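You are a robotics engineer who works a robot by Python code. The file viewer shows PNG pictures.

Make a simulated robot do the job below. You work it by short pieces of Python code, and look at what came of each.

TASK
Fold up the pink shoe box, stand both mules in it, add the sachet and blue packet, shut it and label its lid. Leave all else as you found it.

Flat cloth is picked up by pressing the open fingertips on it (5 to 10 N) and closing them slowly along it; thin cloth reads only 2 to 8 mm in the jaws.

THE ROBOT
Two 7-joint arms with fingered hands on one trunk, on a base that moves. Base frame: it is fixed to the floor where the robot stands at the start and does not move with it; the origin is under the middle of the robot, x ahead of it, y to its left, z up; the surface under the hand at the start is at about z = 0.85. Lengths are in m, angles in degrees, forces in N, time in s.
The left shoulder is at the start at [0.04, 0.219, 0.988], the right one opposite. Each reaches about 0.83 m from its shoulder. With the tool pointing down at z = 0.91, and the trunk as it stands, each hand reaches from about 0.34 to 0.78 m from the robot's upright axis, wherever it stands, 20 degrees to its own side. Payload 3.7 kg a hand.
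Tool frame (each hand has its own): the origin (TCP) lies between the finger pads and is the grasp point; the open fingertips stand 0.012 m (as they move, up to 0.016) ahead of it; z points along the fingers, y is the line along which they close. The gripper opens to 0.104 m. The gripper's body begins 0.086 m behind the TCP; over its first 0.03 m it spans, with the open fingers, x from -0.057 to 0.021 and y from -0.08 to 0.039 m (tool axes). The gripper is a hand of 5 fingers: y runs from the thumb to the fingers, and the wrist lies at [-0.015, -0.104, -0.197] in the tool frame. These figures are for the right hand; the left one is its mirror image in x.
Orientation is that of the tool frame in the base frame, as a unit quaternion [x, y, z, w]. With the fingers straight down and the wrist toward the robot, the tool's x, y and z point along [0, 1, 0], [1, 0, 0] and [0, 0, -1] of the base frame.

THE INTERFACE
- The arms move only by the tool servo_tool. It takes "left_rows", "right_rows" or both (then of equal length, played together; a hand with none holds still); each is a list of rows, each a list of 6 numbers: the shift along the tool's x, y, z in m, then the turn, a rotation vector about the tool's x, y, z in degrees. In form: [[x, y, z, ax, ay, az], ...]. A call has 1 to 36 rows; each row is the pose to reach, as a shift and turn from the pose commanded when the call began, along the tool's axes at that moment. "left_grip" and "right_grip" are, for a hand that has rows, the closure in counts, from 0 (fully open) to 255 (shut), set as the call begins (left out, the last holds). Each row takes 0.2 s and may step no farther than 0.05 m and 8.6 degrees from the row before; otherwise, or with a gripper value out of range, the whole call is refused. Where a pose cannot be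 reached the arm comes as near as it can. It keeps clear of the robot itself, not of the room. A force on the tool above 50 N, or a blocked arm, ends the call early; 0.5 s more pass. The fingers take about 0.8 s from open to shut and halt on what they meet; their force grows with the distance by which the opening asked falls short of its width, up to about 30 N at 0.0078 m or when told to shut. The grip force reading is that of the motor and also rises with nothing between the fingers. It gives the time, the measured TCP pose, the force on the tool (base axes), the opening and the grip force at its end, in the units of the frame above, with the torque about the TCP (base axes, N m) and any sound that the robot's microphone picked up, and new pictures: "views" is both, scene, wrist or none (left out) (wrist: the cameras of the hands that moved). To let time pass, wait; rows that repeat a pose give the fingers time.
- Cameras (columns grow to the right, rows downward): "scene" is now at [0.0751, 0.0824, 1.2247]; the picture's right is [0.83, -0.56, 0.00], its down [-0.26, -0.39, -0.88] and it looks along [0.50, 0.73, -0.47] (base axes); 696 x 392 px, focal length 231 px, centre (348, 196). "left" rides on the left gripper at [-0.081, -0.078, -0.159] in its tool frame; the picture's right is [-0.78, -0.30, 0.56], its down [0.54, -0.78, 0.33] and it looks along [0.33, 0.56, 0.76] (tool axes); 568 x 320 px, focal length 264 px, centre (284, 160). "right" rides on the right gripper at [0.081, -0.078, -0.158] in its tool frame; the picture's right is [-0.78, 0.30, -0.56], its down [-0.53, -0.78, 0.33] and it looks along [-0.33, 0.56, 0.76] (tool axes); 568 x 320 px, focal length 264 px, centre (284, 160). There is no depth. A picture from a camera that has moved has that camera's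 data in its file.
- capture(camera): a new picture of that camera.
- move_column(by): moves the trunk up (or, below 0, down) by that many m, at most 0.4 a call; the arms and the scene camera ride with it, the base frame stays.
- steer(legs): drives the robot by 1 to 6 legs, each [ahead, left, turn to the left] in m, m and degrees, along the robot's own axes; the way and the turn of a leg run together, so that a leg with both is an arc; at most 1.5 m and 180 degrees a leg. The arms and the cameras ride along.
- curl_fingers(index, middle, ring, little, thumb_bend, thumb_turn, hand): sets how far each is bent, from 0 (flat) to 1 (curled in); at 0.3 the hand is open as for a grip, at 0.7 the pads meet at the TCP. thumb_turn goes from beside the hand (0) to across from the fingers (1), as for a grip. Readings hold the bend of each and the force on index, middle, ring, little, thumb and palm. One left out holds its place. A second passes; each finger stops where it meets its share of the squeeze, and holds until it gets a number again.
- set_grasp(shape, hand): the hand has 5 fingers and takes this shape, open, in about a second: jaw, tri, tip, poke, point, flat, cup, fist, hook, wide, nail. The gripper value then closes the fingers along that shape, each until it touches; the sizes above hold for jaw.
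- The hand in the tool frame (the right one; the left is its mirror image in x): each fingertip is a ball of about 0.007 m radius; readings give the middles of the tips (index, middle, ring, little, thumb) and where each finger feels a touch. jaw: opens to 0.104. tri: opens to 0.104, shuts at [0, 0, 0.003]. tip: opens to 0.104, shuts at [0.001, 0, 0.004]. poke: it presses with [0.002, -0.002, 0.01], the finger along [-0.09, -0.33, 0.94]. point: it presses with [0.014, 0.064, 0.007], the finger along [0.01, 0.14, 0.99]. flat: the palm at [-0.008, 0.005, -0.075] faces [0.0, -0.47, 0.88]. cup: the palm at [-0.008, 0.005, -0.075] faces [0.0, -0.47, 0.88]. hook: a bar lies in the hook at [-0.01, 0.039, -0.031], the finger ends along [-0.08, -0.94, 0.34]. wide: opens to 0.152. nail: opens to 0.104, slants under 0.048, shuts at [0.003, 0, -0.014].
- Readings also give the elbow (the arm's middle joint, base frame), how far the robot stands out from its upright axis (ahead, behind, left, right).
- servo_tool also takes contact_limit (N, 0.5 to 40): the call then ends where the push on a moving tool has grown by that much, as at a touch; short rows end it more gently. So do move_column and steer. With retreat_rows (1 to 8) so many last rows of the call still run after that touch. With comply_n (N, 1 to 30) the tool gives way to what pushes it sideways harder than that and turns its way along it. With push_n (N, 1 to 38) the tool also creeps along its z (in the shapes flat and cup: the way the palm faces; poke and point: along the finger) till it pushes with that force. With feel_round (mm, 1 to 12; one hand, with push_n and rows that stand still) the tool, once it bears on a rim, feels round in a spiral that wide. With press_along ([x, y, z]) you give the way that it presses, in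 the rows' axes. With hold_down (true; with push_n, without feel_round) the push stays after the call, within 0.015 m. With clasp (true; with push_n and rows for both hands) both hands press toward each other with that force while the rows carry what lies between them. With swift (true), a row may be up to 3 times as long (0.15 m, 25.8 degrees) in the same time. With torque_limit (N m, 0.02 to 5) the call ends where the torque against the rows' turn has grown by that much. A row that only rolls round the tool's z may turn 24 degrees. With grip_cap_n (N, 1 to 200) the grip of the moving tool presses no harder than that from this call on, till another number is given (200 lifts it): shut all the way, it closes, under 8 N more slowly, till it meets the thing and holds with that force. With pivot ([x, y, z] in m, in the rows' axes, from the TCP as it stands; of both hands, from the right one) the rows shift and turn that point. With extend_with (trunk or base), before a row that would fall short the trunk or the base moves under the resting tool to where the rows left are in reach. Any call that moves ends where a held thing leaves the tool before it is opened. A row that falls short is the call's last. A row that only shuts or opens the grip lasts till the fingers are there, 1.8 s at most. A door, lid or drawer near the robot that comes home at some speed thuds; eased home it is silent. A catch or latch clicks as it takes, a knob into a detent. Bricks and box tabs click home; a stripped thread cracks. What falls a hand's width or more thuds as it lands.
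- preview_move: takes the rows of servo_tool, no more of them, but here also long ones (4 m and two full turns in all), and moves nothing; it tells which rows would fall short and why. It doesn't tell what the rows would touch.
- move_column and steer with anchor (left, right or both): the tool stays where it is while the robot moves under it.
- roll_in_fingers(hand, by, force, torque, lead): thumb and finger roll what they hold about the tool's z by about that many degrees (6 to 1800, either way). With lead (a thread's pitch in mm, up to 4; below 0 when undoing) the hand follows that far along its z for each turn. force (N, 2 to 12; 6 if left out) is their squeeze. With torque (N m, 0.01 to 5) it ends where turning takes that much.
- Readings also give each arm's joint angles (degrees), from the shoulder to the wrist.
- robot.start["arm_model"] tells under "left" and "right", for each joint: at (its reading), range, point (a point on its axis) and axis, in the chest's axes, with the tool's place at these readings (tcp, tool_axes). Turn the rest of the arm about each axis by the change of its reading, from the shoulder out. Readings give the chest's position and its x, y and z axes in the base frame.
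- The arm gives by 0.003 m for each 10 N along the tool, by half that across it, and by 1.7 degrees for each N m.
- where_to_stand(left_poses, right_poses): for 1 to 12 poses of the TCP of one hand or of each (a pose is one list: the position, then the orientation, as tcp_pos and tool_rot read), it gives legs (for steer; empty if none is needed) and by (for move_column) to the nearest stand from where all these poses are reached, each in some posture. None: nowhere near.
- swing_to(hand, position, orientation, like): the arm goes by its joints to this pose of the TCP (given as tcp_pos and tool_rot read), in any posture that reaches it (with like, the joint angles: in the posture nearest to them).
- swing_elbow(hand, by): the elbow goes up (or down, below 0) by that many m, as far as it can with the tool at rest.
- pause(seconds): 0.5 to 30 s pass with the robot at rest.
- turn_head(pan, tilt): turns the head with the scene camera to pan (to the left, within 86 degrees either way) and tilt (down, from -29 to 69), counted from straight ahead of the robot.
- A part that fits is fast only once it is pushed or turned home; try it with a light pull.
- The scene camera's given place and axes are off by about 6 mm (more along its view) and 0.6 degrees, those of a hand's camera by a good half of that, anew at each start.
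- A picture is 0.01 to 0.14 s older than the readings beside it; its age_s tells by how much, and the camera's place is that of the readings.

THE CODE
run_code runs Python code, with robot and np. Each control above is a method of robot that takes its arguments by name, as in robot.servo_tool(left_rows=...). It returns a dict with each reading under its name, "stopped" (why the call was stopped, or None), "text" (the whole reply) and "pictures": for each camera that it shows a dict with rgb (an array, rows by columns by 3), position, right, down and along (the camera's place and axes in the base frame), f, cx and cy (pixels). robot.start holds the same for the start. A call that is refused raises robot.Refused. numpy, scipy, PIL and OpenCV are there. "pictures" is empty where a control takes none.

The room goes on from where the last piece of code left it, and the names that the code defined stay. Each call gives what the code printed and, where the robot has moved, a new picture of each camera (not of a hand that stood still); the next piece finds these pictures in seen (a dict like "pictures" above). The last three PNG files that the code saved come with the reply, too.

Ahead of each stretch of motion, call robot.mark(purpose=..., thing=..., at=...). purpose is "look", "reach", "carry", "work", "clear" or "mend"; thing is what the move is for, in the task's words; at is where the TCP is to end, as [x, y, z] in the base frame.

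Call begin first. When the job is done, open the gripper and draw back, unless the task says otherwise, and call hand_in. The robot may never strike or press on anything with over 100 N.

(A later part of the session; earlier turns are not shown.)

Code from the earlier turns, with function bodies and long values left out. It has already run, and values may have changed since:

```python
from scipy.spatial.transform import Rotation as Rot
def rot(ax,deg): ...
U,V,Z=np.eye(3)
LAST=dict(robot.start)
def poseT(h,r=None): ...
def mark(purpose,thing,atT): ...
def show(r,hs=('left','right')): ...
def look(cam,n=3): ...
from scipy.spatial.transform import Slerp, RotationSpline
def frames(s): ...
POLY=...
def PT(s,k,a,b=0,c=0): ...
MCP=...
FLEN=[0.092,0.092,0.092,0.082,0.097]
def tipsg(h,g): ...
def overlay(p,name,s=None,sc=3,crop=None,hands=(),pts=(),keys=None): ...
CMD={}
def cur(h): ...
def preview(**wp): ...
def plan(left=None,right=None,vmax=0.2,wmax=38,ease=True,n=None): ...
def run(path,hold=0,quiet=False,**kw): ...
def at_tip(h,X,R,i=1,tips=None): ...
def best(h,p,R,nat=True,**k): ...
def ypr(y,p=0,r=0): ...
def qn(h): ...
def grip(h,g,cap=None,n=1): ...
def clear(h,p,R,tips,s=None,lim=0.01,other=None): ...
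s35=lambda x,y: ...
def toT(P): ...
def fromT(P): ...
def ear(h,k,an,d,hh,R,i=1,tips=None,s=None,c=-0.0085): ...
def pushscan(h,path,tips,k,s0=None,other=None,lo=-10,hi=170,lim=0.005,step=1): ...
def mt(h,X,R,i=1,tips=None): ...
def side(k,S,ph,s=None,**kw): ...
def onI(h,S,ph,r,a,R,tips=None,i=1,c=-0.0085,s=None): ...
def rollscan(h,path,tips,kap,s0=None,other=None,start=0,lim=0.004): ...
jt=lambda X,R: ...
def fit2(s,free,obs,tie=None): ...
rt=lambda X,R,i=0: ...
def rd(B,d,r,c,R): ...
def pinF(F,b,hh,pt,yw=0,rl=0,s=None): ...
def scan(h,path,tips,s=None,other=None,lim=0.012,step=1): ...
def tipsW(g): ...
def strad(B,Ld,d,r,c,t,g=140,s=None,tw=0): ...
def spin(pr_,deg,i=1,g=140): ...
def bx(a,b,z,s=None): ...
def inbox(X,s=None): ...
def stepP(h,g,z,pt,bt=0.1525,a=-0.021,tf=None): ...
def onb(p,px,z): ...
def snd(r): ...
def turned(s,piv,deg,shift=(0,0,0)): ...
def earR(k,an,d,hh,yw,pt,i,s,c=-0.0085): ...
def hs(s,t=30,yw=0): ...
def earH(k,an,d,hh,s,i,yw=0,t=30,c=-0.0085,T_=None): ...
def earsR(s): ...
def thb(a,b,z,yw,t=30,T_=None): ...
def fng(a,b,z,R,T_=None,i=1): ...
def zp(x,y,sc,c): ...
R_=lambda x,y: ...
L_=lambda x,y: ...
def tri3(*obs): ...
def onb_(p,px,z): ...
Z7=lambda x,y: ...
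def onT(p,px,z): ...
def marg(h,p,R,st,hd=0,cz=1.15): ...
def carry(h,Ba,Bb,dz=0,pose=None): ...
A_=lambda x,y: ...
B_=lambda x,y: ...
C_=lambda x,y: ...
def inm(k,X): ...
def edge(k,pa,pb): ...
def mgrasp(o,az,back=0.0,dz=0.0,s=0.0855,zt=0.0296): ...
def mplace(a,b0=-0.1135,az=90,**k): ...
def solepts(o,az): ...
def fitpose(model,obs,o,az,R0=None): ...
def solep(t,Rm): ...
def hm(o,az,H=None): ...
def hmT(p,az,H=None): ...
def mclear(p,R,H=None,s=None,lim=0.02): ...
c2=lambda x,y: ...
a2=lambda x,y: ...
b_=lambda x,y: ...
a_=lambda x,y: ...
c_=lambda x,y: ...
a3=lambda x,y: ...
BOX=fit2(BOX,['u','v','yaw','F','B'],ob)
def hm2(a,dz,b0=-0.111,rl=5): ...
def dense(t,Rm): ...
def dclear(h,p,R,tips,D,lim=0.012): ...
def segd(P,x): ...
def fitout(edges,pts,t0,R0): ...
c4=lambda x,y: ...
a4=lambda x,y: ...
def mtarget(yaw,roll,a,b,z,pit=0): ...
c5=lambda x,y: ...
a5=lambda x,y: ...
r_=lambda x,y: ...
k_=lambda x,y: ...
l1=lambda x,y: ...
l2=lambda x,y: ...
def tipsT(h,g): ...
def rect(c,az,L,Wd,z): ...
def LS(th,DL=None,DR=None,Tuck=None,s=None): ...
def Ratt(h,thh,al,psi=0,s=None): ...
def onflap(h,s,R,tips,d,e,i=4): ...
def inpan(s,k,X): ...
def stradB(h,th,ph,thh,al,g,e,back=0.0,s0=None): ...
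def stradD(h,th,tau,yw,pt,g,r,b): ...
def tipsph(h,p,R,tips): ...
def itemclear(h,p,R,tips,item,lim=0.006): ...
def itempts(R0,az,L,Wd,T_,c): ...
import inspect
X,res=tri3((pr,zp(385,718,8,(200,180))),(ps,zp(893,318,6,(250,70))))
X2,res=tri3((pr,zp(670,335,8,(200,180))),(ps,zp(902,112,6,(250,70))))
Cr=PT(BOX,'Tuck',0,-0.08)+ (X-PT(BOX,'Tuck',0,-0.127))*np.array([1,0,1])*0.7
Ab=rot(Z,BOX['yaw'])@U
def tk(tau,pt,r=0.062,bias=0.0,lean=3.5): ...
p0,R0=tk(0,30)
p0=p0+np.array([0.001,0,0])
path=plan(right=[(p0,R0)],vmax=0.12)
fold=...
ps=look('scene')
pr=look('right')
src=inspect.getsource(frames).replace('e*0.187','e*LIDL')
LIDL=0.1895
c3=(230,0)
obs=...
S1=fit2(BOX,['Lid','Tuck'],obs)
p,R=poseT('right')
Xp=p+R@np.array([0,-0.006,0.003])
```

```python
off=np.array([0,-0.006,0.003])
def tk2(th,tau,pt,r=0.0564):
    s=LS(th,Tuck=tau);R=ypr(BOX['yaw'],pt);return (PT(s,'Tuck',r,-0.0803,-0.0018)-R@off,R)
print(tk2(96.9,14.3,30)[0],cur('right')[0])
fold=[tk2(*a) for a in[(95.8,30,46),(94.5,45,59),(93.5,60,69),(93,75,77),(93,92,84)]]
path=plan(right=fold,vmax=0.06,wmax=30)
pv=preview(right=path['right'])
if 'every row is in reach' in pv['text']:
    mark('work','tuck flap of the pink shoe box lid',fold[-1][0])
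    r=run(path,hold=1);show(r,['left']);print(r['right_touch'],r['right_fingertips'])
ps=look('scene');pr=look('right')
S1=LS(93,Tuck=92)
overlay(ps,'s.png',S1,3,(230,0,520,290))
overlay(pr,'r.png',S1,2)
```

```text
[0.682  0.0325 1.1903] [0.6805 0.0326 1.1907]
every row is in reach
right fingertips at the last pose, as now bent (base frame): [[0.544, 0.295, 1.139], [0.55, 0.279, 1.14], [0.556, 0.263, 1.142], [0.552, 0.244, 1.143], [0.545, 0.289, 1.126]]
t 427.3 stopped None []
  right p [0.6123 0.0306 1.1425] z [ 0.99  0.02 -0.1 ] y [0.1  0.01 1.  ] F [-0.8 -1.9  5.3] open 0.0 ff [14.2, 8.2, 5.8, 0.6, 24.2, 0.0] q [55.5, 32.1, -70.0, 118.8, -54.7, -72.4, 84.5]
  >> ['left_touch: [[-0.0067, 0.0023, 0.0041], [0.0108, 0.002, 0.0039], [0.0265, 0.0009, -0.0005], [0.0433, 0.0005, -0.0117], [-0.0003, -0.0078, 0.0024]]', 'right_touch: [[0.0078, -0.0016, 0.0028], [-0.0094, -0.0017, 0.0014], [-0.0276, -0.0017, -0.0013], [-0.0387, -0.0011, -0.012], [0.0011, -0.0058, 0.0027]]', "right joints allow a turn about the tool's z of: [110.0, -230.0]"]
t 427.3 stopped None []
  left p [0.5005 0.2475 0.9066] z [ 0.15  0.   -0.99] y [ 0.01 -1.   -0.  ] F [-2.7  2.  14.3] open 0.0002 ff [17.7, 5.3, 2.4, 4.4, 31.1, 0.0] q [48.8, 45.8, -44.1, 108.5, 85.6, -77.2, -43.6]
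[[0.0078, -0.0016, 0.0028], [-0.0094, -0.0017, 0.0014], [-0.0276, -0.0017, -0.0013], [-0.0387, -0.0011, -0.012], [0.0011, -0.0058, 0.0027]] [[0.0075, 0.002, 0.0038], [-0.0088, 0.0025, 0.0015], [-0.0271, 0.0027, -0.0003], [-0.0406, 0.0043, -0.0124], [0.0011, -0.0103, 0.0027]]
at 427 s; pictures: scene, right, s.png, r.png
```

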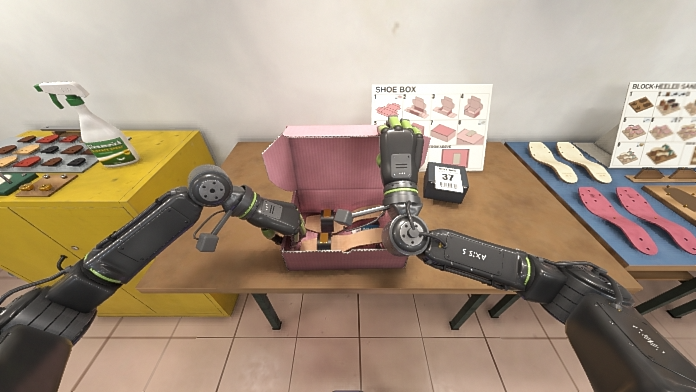

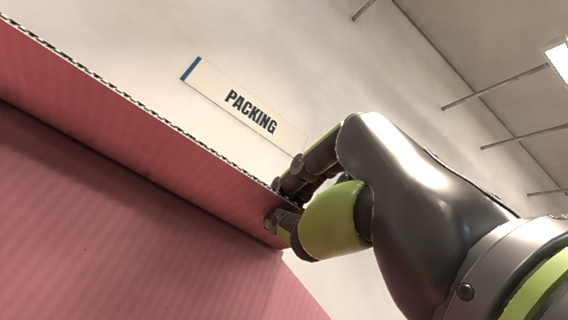

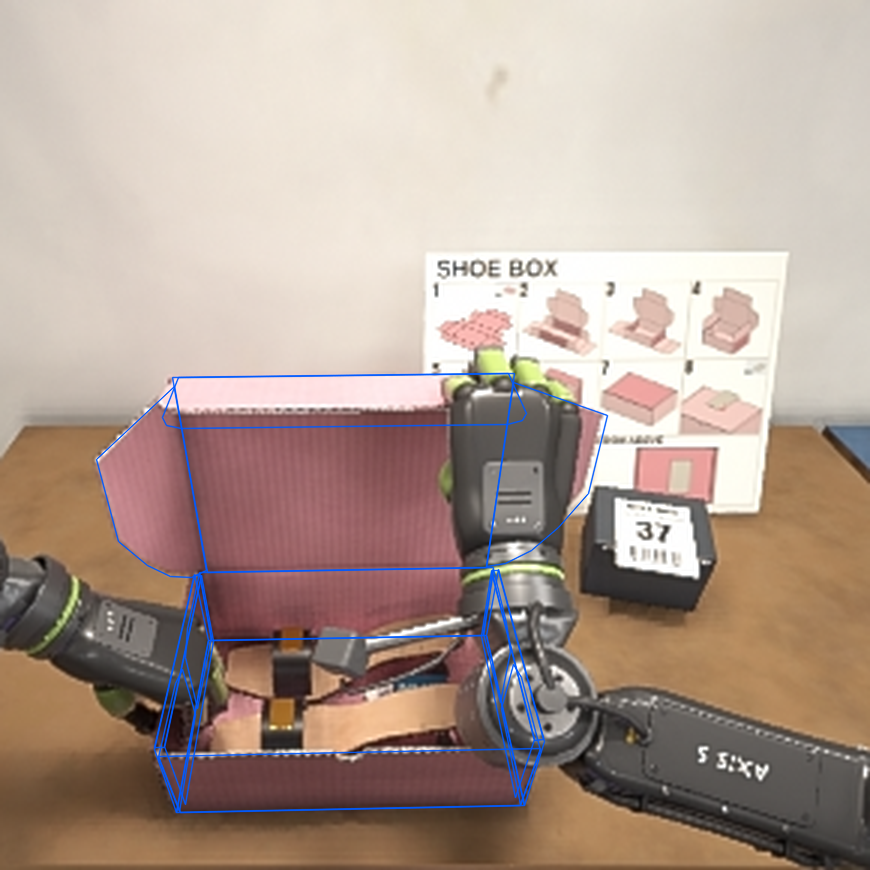

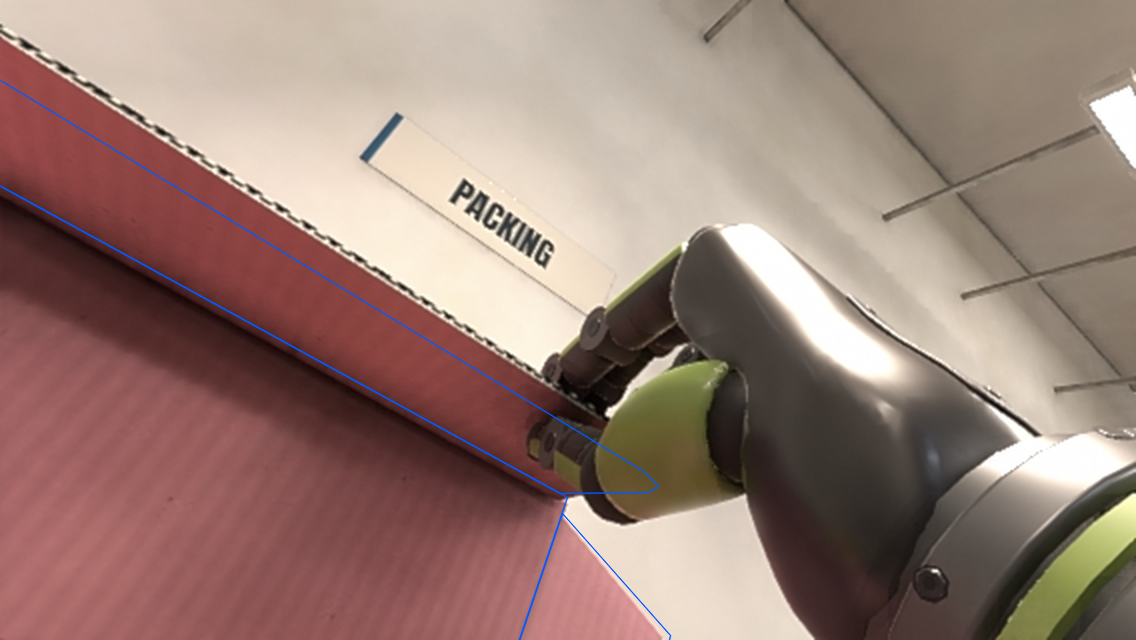

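```python
obs=[(pr,zp(565,497,2,(0,0)),'Tuck',(0,-0.127)),
 (pr,zp(2,34,2,(0,0)),'Tuck',(0.081,-0.1,0.081,0.1)),(pr,zp(300,222,2,(0,0)),'Tuck',(0.081,-0.1,0.081,0.1)),(pr,zp(540,376,2,(0,0)),'Tuck',(0.081,-0.1,0.081,0.1)),
 (pr,zp(2,197,2,(0,0)),'Tuck',(0,-0.1,0,0.1)),(pr,zp(300,360,2,(0,0)),'Tuck',(0,-0.1,0,0.1)),
 (ps,zp(175,378,3,c3),'Tuck',(0,0.127)),(ps,zp(300,410,3,c3),'Tuck',(0.081,-0.1,0.081,0.1))]
S1=fit2(BOX,['Lid','Tuck'],obs);print(180-S1['B']-S1['Lid'])
BOX.update(Lid=180-BOX['B']-93.5,Tuck=55)
print(MCP,FLEN)
for ph,d,e,thh,al,g in[(0,0.065,0.09,80,80,100),(0,0.065,0.09,80,70,100),(0,0.065,0.09,75,60,100),(30,0.065,0.095,78,70,100),(30,0.065,0.095,75,60,100),(60,0.062,0.11,75,60,100),(80,0.06,0.125,75,60,100),(96,0.06,0.13,75,60,100)]:
    s=LS(93,DR=ph);R=Ratt('right',thh,al);T_=tipsg('right',g);p,R=onflap('right',s,R,T_,d,e)
    print(ph,al,p.round(3),clear('right',p,R,T_,s,0.012),best('right',p,R),[inpan(s,'Lid',p+R@T_[i]).round(3) for i in(0,2)])
print(stradB('right',92,96,75,60,100,0.13))
```

```text
{'Lid': 4.795, 'Tuck': -44.4011} res [  6.6  -1.8   3.5   3.4   2.2 -10.8  -9.5  -0.3   2.7 -44.4]
88.12336950779658
[[ 0.01   0.021 -0.078]
 [-0.01   0.021 -0.078]
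 [-0.028  0.02  -0.081]
 [-0.045  0.016 -0.087]
 [ 0.003 -0.022 -0.085]] [0.092, 0.092, 0.092, 0.082, 0.097]
0 80 [ 0.715 -0.079  1.037] {'thumb>DR': 2, 'thumb_tip>DR': -3} (26, array([ 63.,  21., -18.,  28., 120., -76., -11.]), array([ 0.37, -0.23,  1.03])) [array([ 0.113, -0.182, -0.082]), array([ 0.081, -0.185, -0.091])]
0 70 [ 0.714 -0.072  1.036] {'thumb>DR': 5, 'thumb_tip>DR': -1} (-1, None, None) [array([ 0.112, -0.169, -0.078]), array([ 0.08 , -0.172, -0.088])]
0 60 [ 0.711 -0.065  1.039] {'thumb>DR': 7, 'thumb_tip>DR': 0} (-1, None, None) [array([ 0.116, -0.157, -0.071]), array([ 0.085, -0.159, -0.083])]
30 70 [ 0.68  -0.068  1.044] {'thumb_tip>DR': 1} (27, array([ 65.,  24., -30.,  29., 130., -83., -12.]), array([ 0.37, -0.24,  1.04])) [array([ 0.12 , -0.164, -0.044]), array([ 0.088, -0.167, -0.055])]
30 60 [ 0.677 -0.062  1.046] {'thumb_tip>DR': 1} (-1, None, None) [array([ 0.121, -0.152, -0.037]), array([ 0.09 , -0.155, -0.05 ])]
60 60 [ 0.653 -0.04   1.062] {'idx_tip>Lid': 5, 'mid_tip>Lid': 10, 'idx_tip>DR': 5, 'mid_tip>DR': 10, 'thumb_tip>DR': 1} (26, array([ 68.,  23., -35.,  30., 132., -89., -13.]), array([ 0.38, -0.23,  1.05])) [array([ 0.136, -0.13 , -0.013]), array([ 0.105, -0.132, -0.025])]
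80 60 [ 0.645 -0.021  1.077] {'idx_tip>Lid': -4, 'mid_tip>Lid': 1, 'ring_tip>Lid': 9, 'idx_tip>DR': 10, 'thumb_tip>DR': 0} (31, array([ 64.,  24., -32.,  41., 130., -84.,  -7.]), array([ 0.37, -0.23,  1.04])) [array([ 0.151, -0.11 , -0.004]), array([ 0.12 , -0.113, -0.017])]
96 60 [ 0.642 -0.004  1.083] {'idx>Lid': 9, 'idx_tip>Lid': -6, 'mid_tip>Lid': -2, 'ring_tip>Lid': 6, 'thumb_tip>DR': 0} (34, array([ 63.,  23., -31.,  45., 128., -81.,  -4.]), array([ 0.37, -0.23,  1.03])) [array([ 0.156, -0.094, -0.002]), array([ 0.125, -0.096, -0.014])]
(array([ 0.6466, -0.0047,  1.0814]), array([[-0.2588,  0.8254, -0.5017],
       [-0.0056,  0.5181,  0.8553],
       [ 0.9659,  0.2241, -0.1294]]), np.float64(0.05344892077280046), [array([ 0.155, -0.094, -0.008]), array([ 0.139, -0.094, -0.013]), array([ 0.124, -0.097, -0.021])])
at 427 s; pictures: none, as the robot has not moved
```

```python
S1=fit2(LS(93,Tuck=88),['Lid','Tuck'],obs);print(180-S1['B']-S1['Lid'])
def thumb_pose(h,th,psi,rho,e,thh,al,g,s0=None):
    s=LS(th,psi,psi,s=s0);R=Ratt(h,thh,al,s=s0);return at_tip(h,PT(s,'D'+h[0].upper(),rho,e,0),R,4,tipsg(h,g))
def sl(Ra,Rb,f): return Slerp([0,1],Rot.from_matrix([Ra,Rb]))(f).as_matrix()
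G=70
Ra=cur('right')[1]
e0=thumb_pose('right',93.5,-14,0.105,0.125,75,104,G)
e1=thumb_pose('right',93.5,-20,0.072,0.095,78,98,G)
wps=[(np.array([0.602,0.020,1.163]),ypr(1.25,82)),(np.array([0.60,-0.06,1.165]),sl(Ra,e0[1],0.25)),(np.array([0.645,-0.12,1.125]),sl(Ra,e0[1],0.65)),e0,e1]
for w in wps:print(w[0].round(3),best('right',*w))
path=plan(right=wps,vmax=0.15)
scan('right',path,tipsg('right',G),LS(93.5,Tuck=55),lim=0.02)
pv=preview(right=path['right'])
```

```text
{'Lid': -0.924, 'Tuck': 84.7249} res [-4.1 -1.7 -0.   0.4 -0.3 -3.2 -3.1  1.2 -0.9 -0.4]
93.84236522776624
[0.602 0.02  1.163] (20, array([ 46.,  28., -54., 124., -50., -64.,  71.]), array([ 0.31, -0.25,  0.96]))
[ 0.6   -0.06   1.165] (14, array([ 36.,  45., -34., 130., -25., -47.,  88.]), array([ 0.25, -0.33,  0.97]))
[ 0.645 -0.12   1.125] (36, array([ 31.,  52., -21., 108.,  39., -11.,  73.]), array([ 0.21, -0.36,  0.99]))
[ 0.74  -0.133  1.075] (47, array([ 46.,  24.,  -4.,  57., 112., -50.,   0.]), array([ 0.32, -0.24,  0.97]))
[ 0.738 -0.094  1.043] (46, array([ 48.,  23., -11.,  53., 116., -52.,  -3.]), array([ 0.33, -0.24,  0.97]))
0 [0.605 0.025 1.157] {'idx_tip>Tuck': 13, 'mid_tip>Tuck': 13, 'ring_tip>Tuck': 14} (array([ 55.,  32., -66., 122., -51., -72.,  80.]), 22)
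1 [0.601 0.009 1.164] {'idx_tip>Tuck': 20, 'mid_tip>Tuck': 19} (array([ 56.,  36., -65., 126., -44., -71.,  83.]), 18)
2 [ 0.6   -0.019  1.165] {} (array([ 56.,  44., -62., 128., -38., -67.,  92.]), 15)
3 [ 0.6   -0.046  1.165] {} (array([ 55.,  52., -59., 130., -33., -60., 101.]), 14)
4 [ 0.6   -0.065  1.165] {} (array([ 53.,  58., -56., 130., -29., -53., 110.]), 14)
5 [ 0.604 -0.08   1.161] {} (array([ 52.,  62., -53., 128., -26., -46., 118.]), 16)
6 [ 0.611 -0.093  1.154] {} (array([ 50.,  65., -51., 124., -25., -37., 128.]), 19)
7 [ 0.621 -0.105  1.145] {} (array([ 50.,  67., -52., 120., -27., -29., 139.]), 24)
8 [ 0.632 -0.114  1.135] {} (array([ 43.,  64., -42., 114., -24., -19., 140.]), 29)
9 [ 0.644 -0.12   1.126] {} (array([ 38.,  61., -36., 108., -12.,  -9., 132.]), 35)
10 [ 0.662 -0.124  1.117] {} (array([ 38.,  56., -32., 100.,  79.,  -4.,  44.]), 43)
11 [ 0.688 -0.128  1.107] {'thumb_tip>DR': 15} (array([ 35.,  39., -14.,  90., 101., -24.,  14.]), 54)
12 [ 0.715 -0.13   1.097] {'thumb_tip>DR': 8} (array([ 39.,  31.,  -8.,  77., 106., -36.,   6.]), 53)
13 [ 0.734 -0.132  1.085] {} (array([ 44.,  27.,  -7.,  65., 112., -44.,   1.]), 49)
14 [ 0.74  -0.132  1.071] {} (array([ 47.,  24.,  -4.,  56., 113., -51.,  -0.]), 46)
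15 [ 0.739 -0.108  1.053] {'thumb_tip>DR': 15} (array([ 48.,  22.,  -5.,  53., 111., -54.,  -1.]), 44)
16 [ 0.738 -0.094  1.043] {'thumb>DR': 11, 'thumb_tip>DR': 11} (array([ 48.,  20.,  -5.,  53., 110., -55.,  -1.]), 43)
every row is in reach
right fingertips at the last pose, as now bent (base frame): [[0.709, 0.232, 1.051], [0.714, 0.232, 1.034], [0.717, 0.231, 1.017], [0.725, 0.22, 1.004], [0.7, 0.227, 1.042]]
at 427 s; pictures: scene
```

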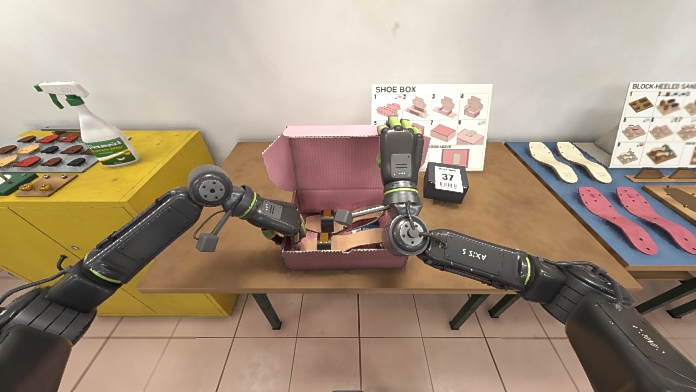

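```python
for dn in(20,32):
    Rm1=rot(V,dn*0.6)@sl(Ra,e0[1],0.28);Rm2=rot(V,dn)@sl(Ra,e0[1],0.65)
    wps=[(np.array([0.602,0.020,1.163]),ypr(1.25,80)),(np.array([0.61,-0.065,1.165]),Rm1),(np.array([0.675,-0.125,1.135]),Rm2),(e0[0]+np.array([0.002,-0.005,0.01]),e0[1]),e1]
    path=plan(right=wps,vmax=0.15)
    scan('right',path,tipsg('right',G),LS(93.5,Tuck=55),lim=0.02)
```

```text
0 [0.605 0.025 1.156] {'idx_tip>Tuck': 12, 'mid_tip>Tuck': 12, 'ring_tip>Tuck': 13} (array([ 55.,  32., -66., 122., -49., -72.,  79.]), 21)
1 [0.602 0.012 1.164] {'idx_tip>Tuck': 19, 'mid_tip>Tuck': 19} (array([ 58.,  35., -65., 126., -40., -74.,  79.]), 17)
2 [ 0.603 -0.007  1.164] {} (array([ 59.,  40., -63., 129., -31., -72.,  84.]), 15)
3 [ 0.605 -0.028  1.165] {} (array([ 60.,  47., -60., 130., -22., -68.,  90.]), 13)
4 [ 0.607 -0.048  1.165] {} (array([ 61.,  52., -58., 130., -13., -63.,  95.]), 13)
5 [ 0.61  -0.065  1.165] {} (array([ 62.,  58., -56., 129.,  -4., -57.,  99.]), 14)
6 [ 0.615 -0.078  1.164] {} (array([ 63.,  61., -55., 127.,   3., -51., 103.]), 16)
7 [ 0.624 -0.091  1.16 ] {} (array([ 64.,  64., -55., 123.,  10., -44., 106.]), 20)
8 [ 0.636 -0.102  1.155] {} (array([ 66.,  65., -57., 119.,  18., -37., 107.]), 25)
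9 [ 0.65  -0.113  1.148] {} (array([ 68.,  66., -59., 113.,  27., -30., 105.]), 30)
10 [ 0.664 -0.12   1.141] {} (array([ 71.,  66., -63., 107.,  39., -24., 100.]), 37)
11 [ 0.677 -0.126  1.134] {} (array([ 73.,  65., -66., 101.,  56., -18.,  89.]), 43)
12 [ 0.695 -0.13   1.125] {} (array([ 91.,  64., -94.,  92.,  42.,   1., 114.]), 51)
13 [ 0.714 -0.134  1.115] {'thumb_tip>DR': 12} (array([ 88.,  59., -95.,  82.,  37.,  14., 123.]), 49)
14 [ 0.732 -0.136  1.103] {} (array([ 84.,  54., -95.,  71.,  37.,  26., 127.]), 45)
15 [ 0.741 -0.138  1.09 ] {} (array([ 80.,  48., -95.,  60.,  38.,  37., 130.]), 41)
16 [ 0.742 -0.131  1.073] {} (array([ 78.,  45., -94.,  54.,  36.,  42., 134.]), 37)
17 [ 0.74  -0.107  1.053] {'thumb_tip>DR': 15} (array([ 76.,  43., -93.,  53.,  32.,  43., 136.]), 36)
18 [ 0.738 -0.094  1.043] {'thumb>DR': 11, 'thumb_tip>DR': 11} (array([ 75.,  42., -92.,  53.,  31.,  43., 136.]), 35)
0 [0.605 0.025 1.156] {'idx_tip>Tuck': 13, 'mid_tip>Tuck': 13, 'ring_tip>Tuck': 14} (array([ 55.,  32., -66., 122., -49., -72.,  79.]), 21)
1 [0.602 0.012 1.164] {'idx_tip>Tuck': 19, 'mid_tip>Tuck': 19} (array([ 58.,  35., -65., 126., -39., -74.,  79.]), 17)
2 [ 0.603 -0.005  1.164] {} (array([ 60.,  40., -63., 129., -28., -74.,  82.]), 15)
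3 [ 0.604 -0.023  1.165] {} (array([ 62.,  45., -61., 130., -18., -72.,  87.]), 13)
4 [ 0.606 -0.042  1.165] {} (array([ 65.,  50., -58., 131.,  -7., -68.,  91.]), 13)
5 [ 0.609 -0.058  1.165] {} (array([ 67.,  55., -57., 130.,   4., -63.,  93.]), 14)
6 [ 0.612 -0.071  1.165] {} (array([ 69.,  59., -56., 128.,  14., -58.,  95.]), 16)
7 [ 0.619 -0.084  1.162] {} (array([ 70.,  62., -56., 124.,  22., -53.,  97.]), 19)
8 [ 0.629 -0.095  1.158] {} (array([ 72.,  64., -58., 120.,  31., -47.,  97.]), 24)
9 [ 0.641 -0.106  1.152] {} (array([ 75.,  65., -60., 115.,  41., -42.,  96.]), 29)
10 [ 0.655 -0.115  1.146] {} (array([ 78.,  65., -64., 108.,  52., -37.,  92.]), 35)
11 [ 0.668 -0.122  1.139] {} (array([ 80.,  64., -67., 102.,  65., -33.,  85.]), 41)
12 [ 0.681 -0.127  1.132] {} (array([ 80.,  63., -70.,  96.,  78., -27.,  76.]), 47)
13 [ 0.698 -0.131  1.124] {} (array([ 70.,  60., -61.,  89.,  95., -21.,  56.]), 54)
14 [ 0.716 -0.134  1.114] {'thumb_tip>DR': 15} (array([ 59.,  52., -46.,  81., 113., -24.,  31.]), 51)
15 [ 0.732 -0.136  1.103] {} (array([ 53.,  44., -35.,  71., 126., -30.,  11.]), 37)
16 [ 0.741 -0.138  1.09 ] {} (array([ 51.,  36., -26.,  60., 133., -39.,  -2.]), 31)
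17 [ 0.742 -0.132  1.075] {} (array([ 51.,  32., -22.,  55., 133., -45.,  -6.]), 31)
18 [ 0.74  -0.107  1.053] {'thumb_tip>DR': 16} (array([ 50.,  29., -22.,  53., 131., -47.,  -6.]), 33)
19 [ 0.738 -0.094  1.043] {'thumb>DR': 11, 'thumb_tip>DR': 11} (array([ 50.,  28., -22.,  53., 130., -48.,  -6.]), 34)
at 427 s; pictures: none, as the robot has not moved
```

```python
e0=thumb_pose('right',93.5,-12,0.108,0.135,92,98,G)
e1=thumb_pose('right',93.5,-18,0.072,0.095,82,95,G)
Rm1=rot(V,20)@sl(Ra,e0[1],0.28);Rm2=rot(V,27)@sl(Ra,e0[1],0.65)
wps=[(np.array([0.602,0.020,1.163]),ypr(1.25,80)),(np.array([0.61,-0.065,1.165]),Rm1),(np.array([0.67,-0.125,1.13]),Rm2),e0,e1]
path=plan(right=wps,vmax=0.15,wmax=40)
scan('right',path,tipsg('right',G),LS(93.5,Tuck=55),lim=0.02)
pv=preview(right=path['right'])
def flap_by(h,p,R,g,th=93.5):
    for ph in np.arange(0,125,1.0):
        c=clear(h,p,R,tipsg(h,g),LS(th,ph,ph),0.0005)
        if not any(k.startswith('thumb') and k.endswith('D'+h[0].upper()) for k in c):
            if inpan(LS(th,ph,ph),'D'+h[0].upper(),p+R@tipsg(h,g)[4])[2]<0: return ph
arc=[thumb_pose('right',93.5,*a,G) for a in[(0,0.068,0.09,80,88),(20,0.066,0.09,78,78),(40,0.064,0.095,76,68),(60,0.062,0.105,75,62),(80,0.058,0.12,75,60)]]
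for p,R in arc:
    ph=flap_by('right',p,R,G);print(p.round(3),ph,best('right',p,R),clear('right',p,R,tipsg('right',G),LS(93.5,DR=ph),0.02))
```

```text
0 [0.605 0.025 1.156] {'idx_tip>Tuck': 13, 'mid_tip>Tuck': 13, 'ring_tip>Tuck': 14} (array([ 55.,  32., -66., 123., -49., -72.,  79.]), 21)
1 [0.602 0.012 1.164] {'idx_tip>Tuck': 19, 'mid_tip>Tuck': 19} (array([ 58.,  35., -65., 126., -38., -75.,  78.]), 17)
2 [ 0.603 -0.004  1.164] {} (array([ 61.,  39., -63., 129., -26., -76.,  81.]), 14)
3 [ 0.604 -0.021  1.165] {} (array([ 64.,  43., -61., 130., -14., -75.,  85.]), 13)
4 [ 0.606 -0.038  1.165] {} (array([ 67.,  48., -59., 131.,  -2., -73.,  89.]), 13)
5 [ 0.608 -0.054  1.165] {} (array([ 70.,  53., -57., 129.,  10., -68.,  91.]), 14)
6 [ 0.611 -0.068  1.165] {} (array([ 73.,  57., -57., 127.,  21., -64.,  92.]), 17)
7 [ 0.616 -0.081  1.163] {} (array([ 75.,  60., -57., 124.,  31., -59.,  94.]), 20)
8 [ 0.625 -0.094  1.158] {} (array([ 77.,  63., -59., 119.,  40., -53.,  94.]), 25)
9 [ 0.637 -0.106  1.151] {} (array([ 79.,  64., -62., 113.,  50., -47.,  92.]), 30)
10 [ 0.649 -0.116  1.143] {} (array([ 82.,  64., -66., 107.,  62., -43.,  88.]), 37)
11 [ 0.663 -0.123  1.135] {} (array([ 84.,  64., -69., 100.,  74., -39.,  81.]), 43)
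12 [ 0.677 -0.126  1.126] {} (array([ 84.,  62., -72.,  93.,  88., -34.,  72.]), 50)
13 [ 0.697 -0.129  1.114] {} (array([ 75.,  58., -64.,  85., 103., -31.,  55.]), 59)
14 [ 0.719 -0.13   1.1  ] {'thumb_tip>DR': 12} (array([ 64.,  51., -50.,  74., 115., -35.,  38.]), 49)
15 [ 0.736 -0.131  1.084] {} (array([ 59.,  42., -39.,  62., 122., -42.,  24.]), 41)
16 [ 0.74  -0.13   1.068] {} (array([ 57.,  37., -35.,  54., 131., -47.,  12.]), 32)
17 [ 0.739 -0.106  1.049] {'thumb_tip>DR': 15} (array([ 54.,  32., -29.,  51., 131., -49.,   2.]), 32)
18 [ 0.737 -0.092  1.04 ] {'thumb>DR': 11, 'thumb_tip>DR': 10} (array([ 53.,  30., -29.,  50., 133., -49.,  -4.]), 30)
every row is in reach
right fingertips at the last pose, as now bent (base frame): [[0.707, 0.233, 1.048], [0.711, 0.232, 1.031], [0.714, 0.231, 1.013], [0.721, 0.221, 1.0], [0.698, 0.227, 1.039]]
[ 0.714 -0.087  1.038] 9.0 (46, array([ 51.,  24., -12.,  48., 117., -64.,  -2.]), array([ 0.34, -0.24,  0.98])) {'thumb>DR': 7, 'thumb_tip>DR': 1}
[ 0.69  -0.073  1.041] 28.0 (40, array([ 56.,  23., -14.,  42., 118., -75.,  -6.]), array([ 0.35, -0.24,  1.  ])) {'thumb>DR': 13, 'thumb_tip>DR': 1}
[ 0.67  -0.053  1.048] 48.0 (33, array([ 62.,  24., -28.,  35., 129., -82., -11.]), array([ 0.36, -0.24,  1.03])) {'thumb_tip>DR': 1}
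[ 0.655 -0.031  1.059] 68.0 (31, array([ 65.,  23., -33.,  36., 132., -84., -11.]), array([ 0.37, -0.23,  1.04])) {'idx_tip>Lid': 12, 'mid_tip>Lid': 17, 'idx_tip>DR': 15, 'mid_tip>DR': 20, 'thumb_tip>DR': 1}
[ 0.652 -0.009  1.074] 89.0 (32, array([ 65.,  21., -32.,  38., 129., -83.,  -8.]), array([ 0.38, -0.22,  1.04])) {'idx_tip>Lid': 7, 'mid_tip>Lid': 12, 'ring_tip>Lid': 20, 'thumb_tip>DR': 1}
at 427 s; pictures: scene
```

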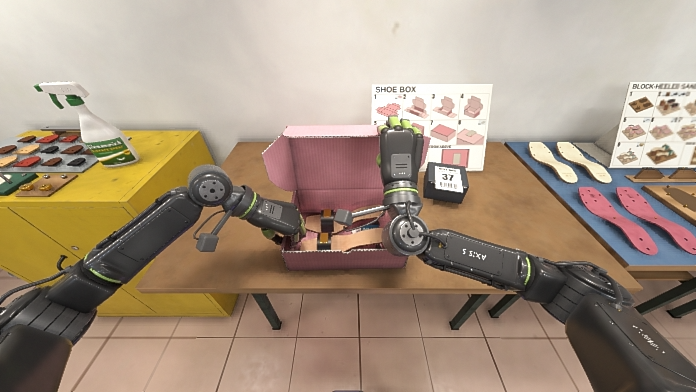

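```python
wps=[(np.array([0.604,0.027,1.160]),ypr(1.25,81)),(np.array([0.61,-0.065,1.165]),Rm1),(np.array([0.67,-0.128,1.13]),Rm2),(e0[0]+np.array([0.002,-0.003,0]),e0[1]),(e1[0]+np.array([0.002,0,0]),e1[1])]
path=plan(right=wps,vmax=[0.04,0.15,0.15,0.15,0.1],wmax=40)
pv=preview(right=path['right'])
if 'every row is in reach' in pv['text']:
    mark('reach','right dust flap of the pink shoe box lid',e1[0])
    r=run(path,right_grip=G);show(r,['left'])
ps=look('scene');pr=look('right')
S1=LS(94.5,Tuck=55)
overlay(ps,'s.png',S1,3,(230,0,520,290),hands=('right',))
overlay(pr,'r.png',S1,2)
```

```text
every row is in reach
right fingertips at the last pose, as now bent (base frame): [[0.709, 0.233, 1.048], [0.713, 0.233, 1.031], [0.716, 0.232, 1.013], [0.723, 0.221, 1.0], [0.699, 0.228, 1.039]]
t 432.3 stopped None []
  right p [ 0.7405 -0.0921  1.0398] z [0.07 1.   0.02] y [ 0.99 -0.08  0.14] F [1.3 0.5 0.4] open 0.076 ff [0.1, 0.1, 0.0, 0.0, 0.1, 0.1] q [50.6, 24.7, -14.0, 50.0, 117.3, -54.4, 1.1]
  >> ['left_touch: [[-0.0057, 0.0014, 0.0043], [0.0109, 0.0019, 0.0038], [0.0276, 0.0004, 0.0008], [0.042, 0.0009, -0.012], [0.0, -0.0082, 0.003]]', "right joints allow a turn about the tool's z of: [80.0, -30.0]"]
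t 432.3 stopped None []
  left p [0.5007 0.2474 0.9065] z [ 0.15  0.   -0.99] y [ 0.01 -1.   -0.  ] F [-3.2  2.1 14.3] open 0.0002 ff [17.6, 5.2, 2.4, 4.5, 30.9, 0.0] q [49.0, 45.9, -44.0, 108.7, 85.7, -77.5, -43.3]
at 432 s; pictures: scene, right, s.png, r.png
```

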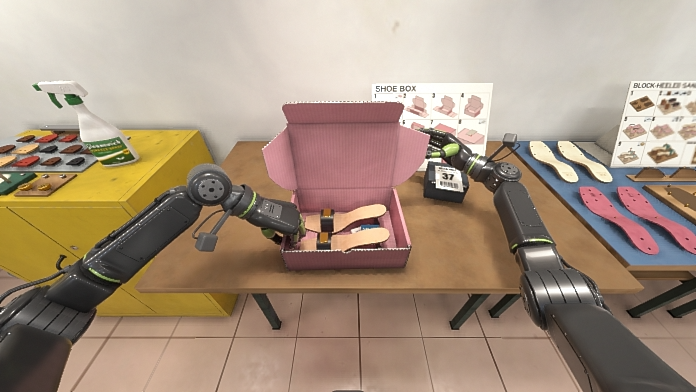

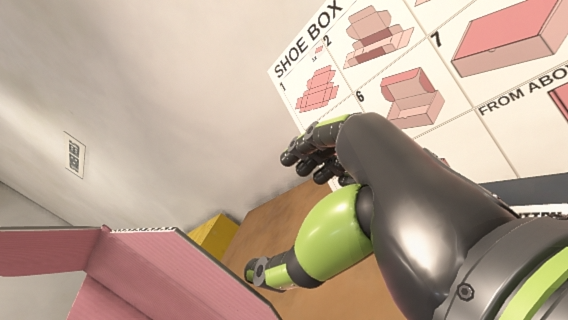

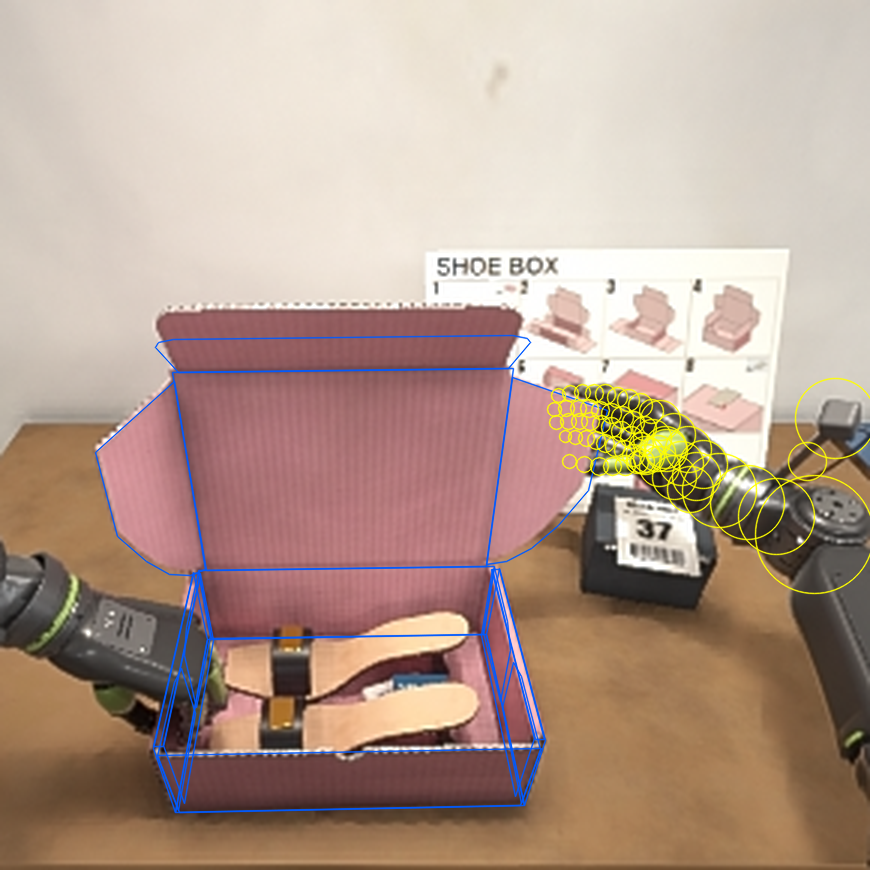

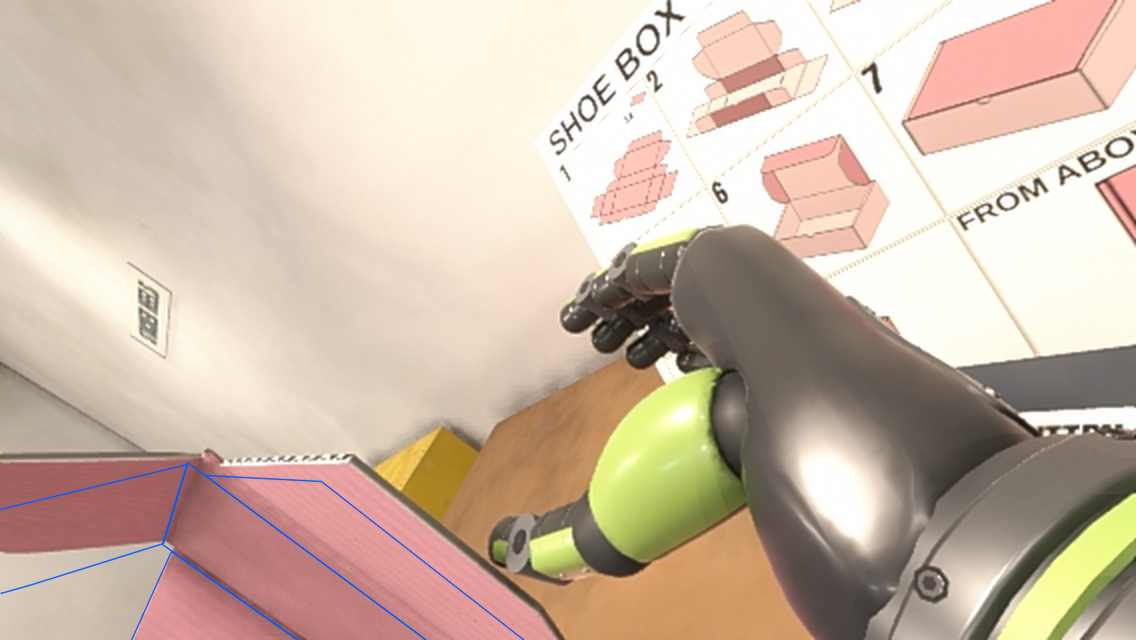

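```python
z2=lambda x,y:zp(x,y,2,(0,0));z3=lambda x,y:zp(x,y,3,c3)
obs=[(pr,z2(352,458),'DR',(0.08,0.154)),(pr,z2(540,615),'DR',(0.08,0.154,0.08,0.081)),(pr,z2(208,455),'Lid',(LIDL,-0.1315)),(pr,z2(5,461),'Tuck',(0,-0.127,0.065,-0.127)),(pr,z2(30,552),'Tuck',(0,0.127,0.065,0.127)),(pr,z2(168,542),'Tuck',(0,0.127)),
 (ps,z3(175,371),'Tuck',(0,0.127)),(ps,z3(509,368),'Tuck',(0,-0.127)),(ps,z3(330,307),'Tuck',(0.081,-0.1,0.081,0.1)),(ps,z3(96,449),'DL',(0.08,0.154))]
S1=fit2(LS(94.5,Tuck=42),['Lid','Tuck','DR','DL'],obs);print(180-S1['B']-S1['Lid'])
overlay(pr,'r.png',S1,2)
overlay(ps,'s.png',S1,3,(230,0,520,290))
print(LAST['right_fingertips'],tipsg('right',G))
```

```text
{'Lid': -3.1155, 'Tuck': 43.0576, 'DR': -3.609, 'DL': 51.7345} res [-2.4 -2.8 -0.4 -3.9 -2.2 -0.2  0.2  0.7 -2.5  1.3 -0.6 -0.9 -0.8 -0.1  0.2 -0.4]
96.03382594721423
[[0.006, 0.0455, 0.0044], [-0.0106, 0.0448, 0.0041], [-0.0263, 0.0456, -0.0012], [-0.0432, 0.0469, -0.0143], [0.0004, -0.046, 0.0027]] [[ 0.006   0.0447  0.0033]
 [-0.011   0.0447  0.004 ]
 [-0.0277  0.0457  0.    ]
 [-0.0427  0.0441 -0.0171]
 [ 0.     -0.0457  0.0023]]
at 432 s; pictures: r.png, s.png
```

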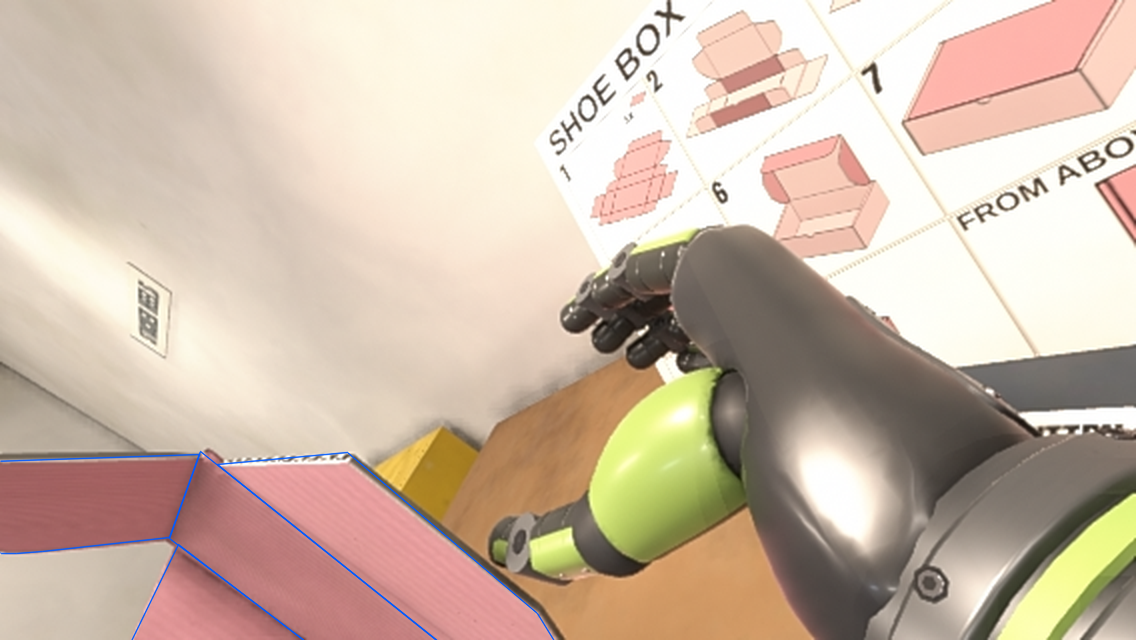

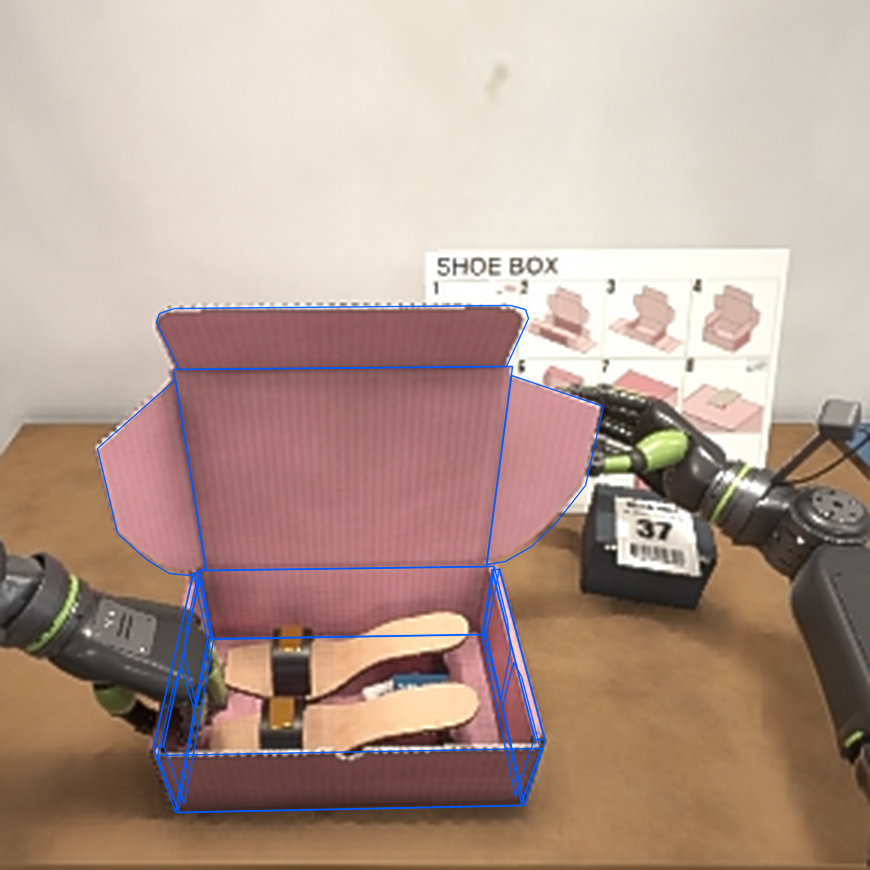

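```python
BOX.update(Lid=S1['Lid'],Tuck=43,DL=51.7)
arc=[thumb_pose('right',*a,G) for a in[(94,0,0.068,0.09,80,88),(92,20,0.066,0.09,78,78),(92,40,0.064,0.095,76,69),(93,60,0.062,0.105,75,63),(95,82,0.056,0.12,75,60)]]
for p,R in arc:
    ph=flap_by('right',p,R,G,95.5);print(p.round(3),ph,best('right',p,R)[0],clear('right',p,R,tipsg('right',G),LS(95.5,DR=ph),0.02))
path=plan(right=arc,vmax=0.07,wmax=30)
pv=preview(right=path['right'])
if 'every row is in reach' in pv['text']:
    mark('work','right dust flap of the pink shoe box lid',arc[-1][0])
    r=run(path,hold=1);show(r,['left']);print(r.get('right_touch'),r['right_fingertips'])
ps=look('scene');pr=look('right')
S1=LS(95.5,DR=91)
overlay(ps,'s.png',S1,3,(230,0,520,290))
overlay(pr,'r.png',S1,2)
```

```text
[ 0.715 -0.087  1.038] 11.0 45 {'thumb>DR': 8, 'thumb_tip>DR': 1}
[ 0.688 -0.073  1.041] 32.0 40 {'thumb>DR': 15, 'thumb_tip>DR': 1}
[ 0.667 -0.054  1.047] 51.0 35 {'thumb_tip>DR': 1}
[ 0.655 -0.032  1.059] 70.0 32 {'idx_tip>Lid': 7, 'mid_tip>Lid': 12, 'idx_tip>DR': 10, 'mid_tip>DR': 15, 'thumb_tip>DR': 1}
[ 0.656 -0.006  1.075] 91.0 31 {'idx>Lid': 20, 'idx_tip>Lid': 6, 'mid_tip>Lid': 12, 'thumb_tip>DR': 1}
every row is in reach
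right fingertips at the last pose, as now bent (base frame): [[0.618, 0.311, 1.091], [0.622, 0.313, 1.074], [0.629, 0.313, 1.059], [0.645, 0.308, 1.046], [0.572, 0.237, 1.064]]
t 435.5 stopped None []
  right p [ 0.6575 -0.007   1.0759] z [-0.5   0.85 -0.12] y [0.82 0.52 0.23] F [ 2.6 -4.1  0.5] open 0.0769 ff [0.0, 0.1, 0.0, 0.0, 6.3, 0.0] q [65.8, 18.4, -23.1, 35.2, 120.4, -87.0, -7.3]
  >> ['left_touch: [[-0.0052, 0.0007, 0.0032], [0.0111, 0.0024, 0.0042], [0.0277, 0.0032, 0.0006], [0.0427, 0.0029, -0.0121], [0.0005, -0.0083, 0.003]]', 'right_touch: [-, -, -, -, [0.0001, -0.0536, 0.0096]]', "right joints allow a turn about the tool's z of: [80.0, -10.0]"]
t 435.5 stopped None []
  left p [0.5004 0.2449 0.9065] z [ 0.15  0.01 -0.99] y [ 0.   -1.   -0.01] F [-3.   0.9 14. ] open 0.0001 ff [14.9, 5.2, 3.7, 8.0, 31.5, 0.0] q [49.1, 45.8, -44.1, 108.9, 85.9, -77.7, -43.7]
[None, None, None, None, [0.0001, -0.0536, 0.0096]] [[0.006, 0.0455, 0.0044], [-0.0106, 0.0448, 0.0041], [-0.0263, 0.0456, -0.0012], [-0.0432, 0.0469, -0.0143], [0.0001, -0.0469, 0.0028]]
at 435 s; pictures: scene, right, s.png, r.png
```

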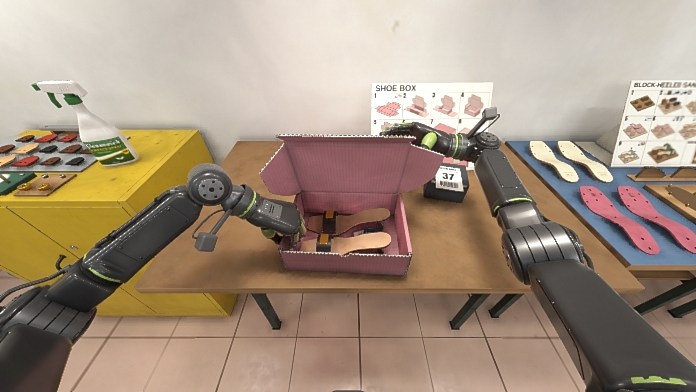

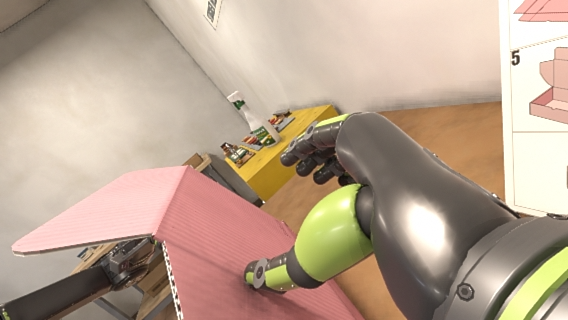

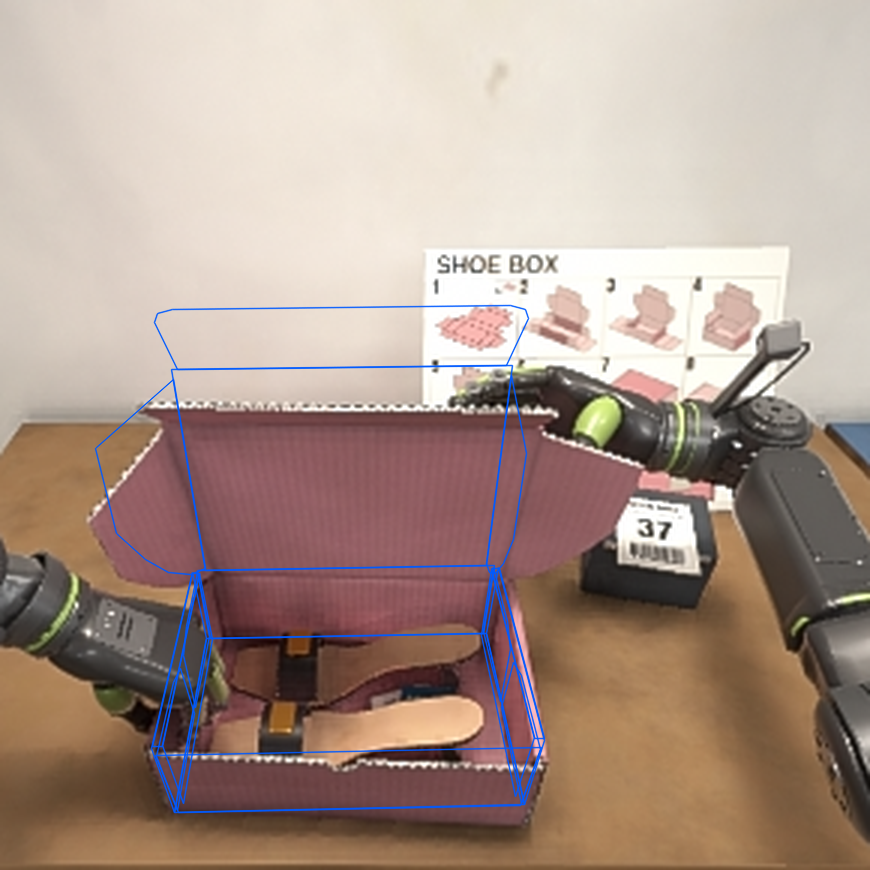

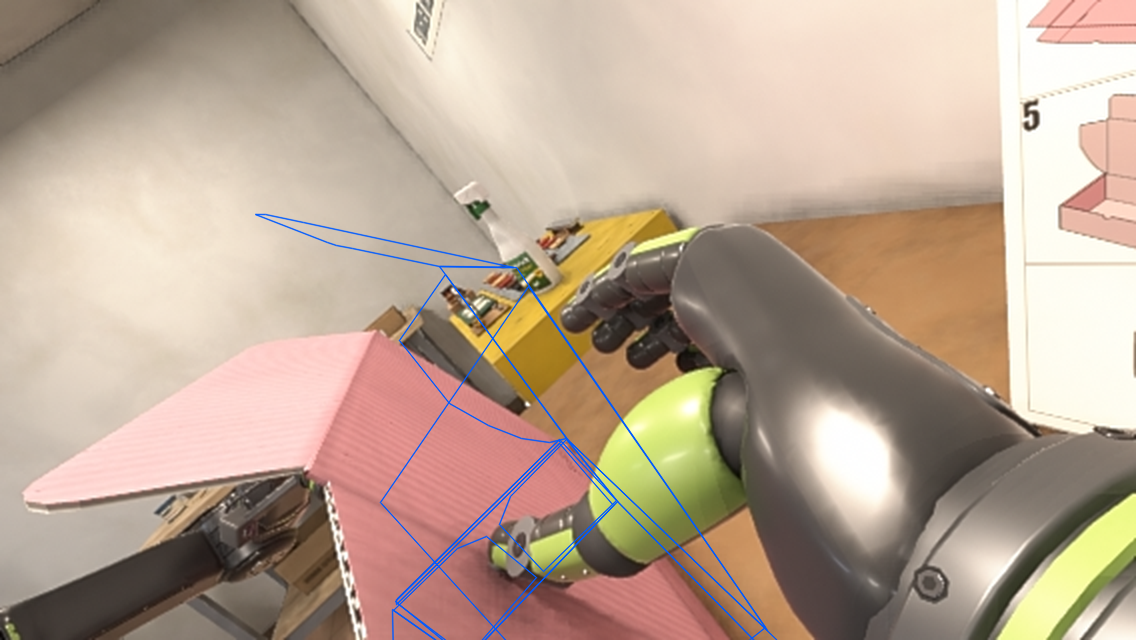

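```python
pl=look('left')
overlay(ps,'s.png',None,6,(245,120,465,290))
overlay(pl,'l.png',None,2)
overlay(pr,'r.png',None,3,(0,140,400,320))
print(robot.pause(seconds=0.5)['text'] if False else '')
```

```text
at 435 s; pictures: s.png, l.png, r.png
```

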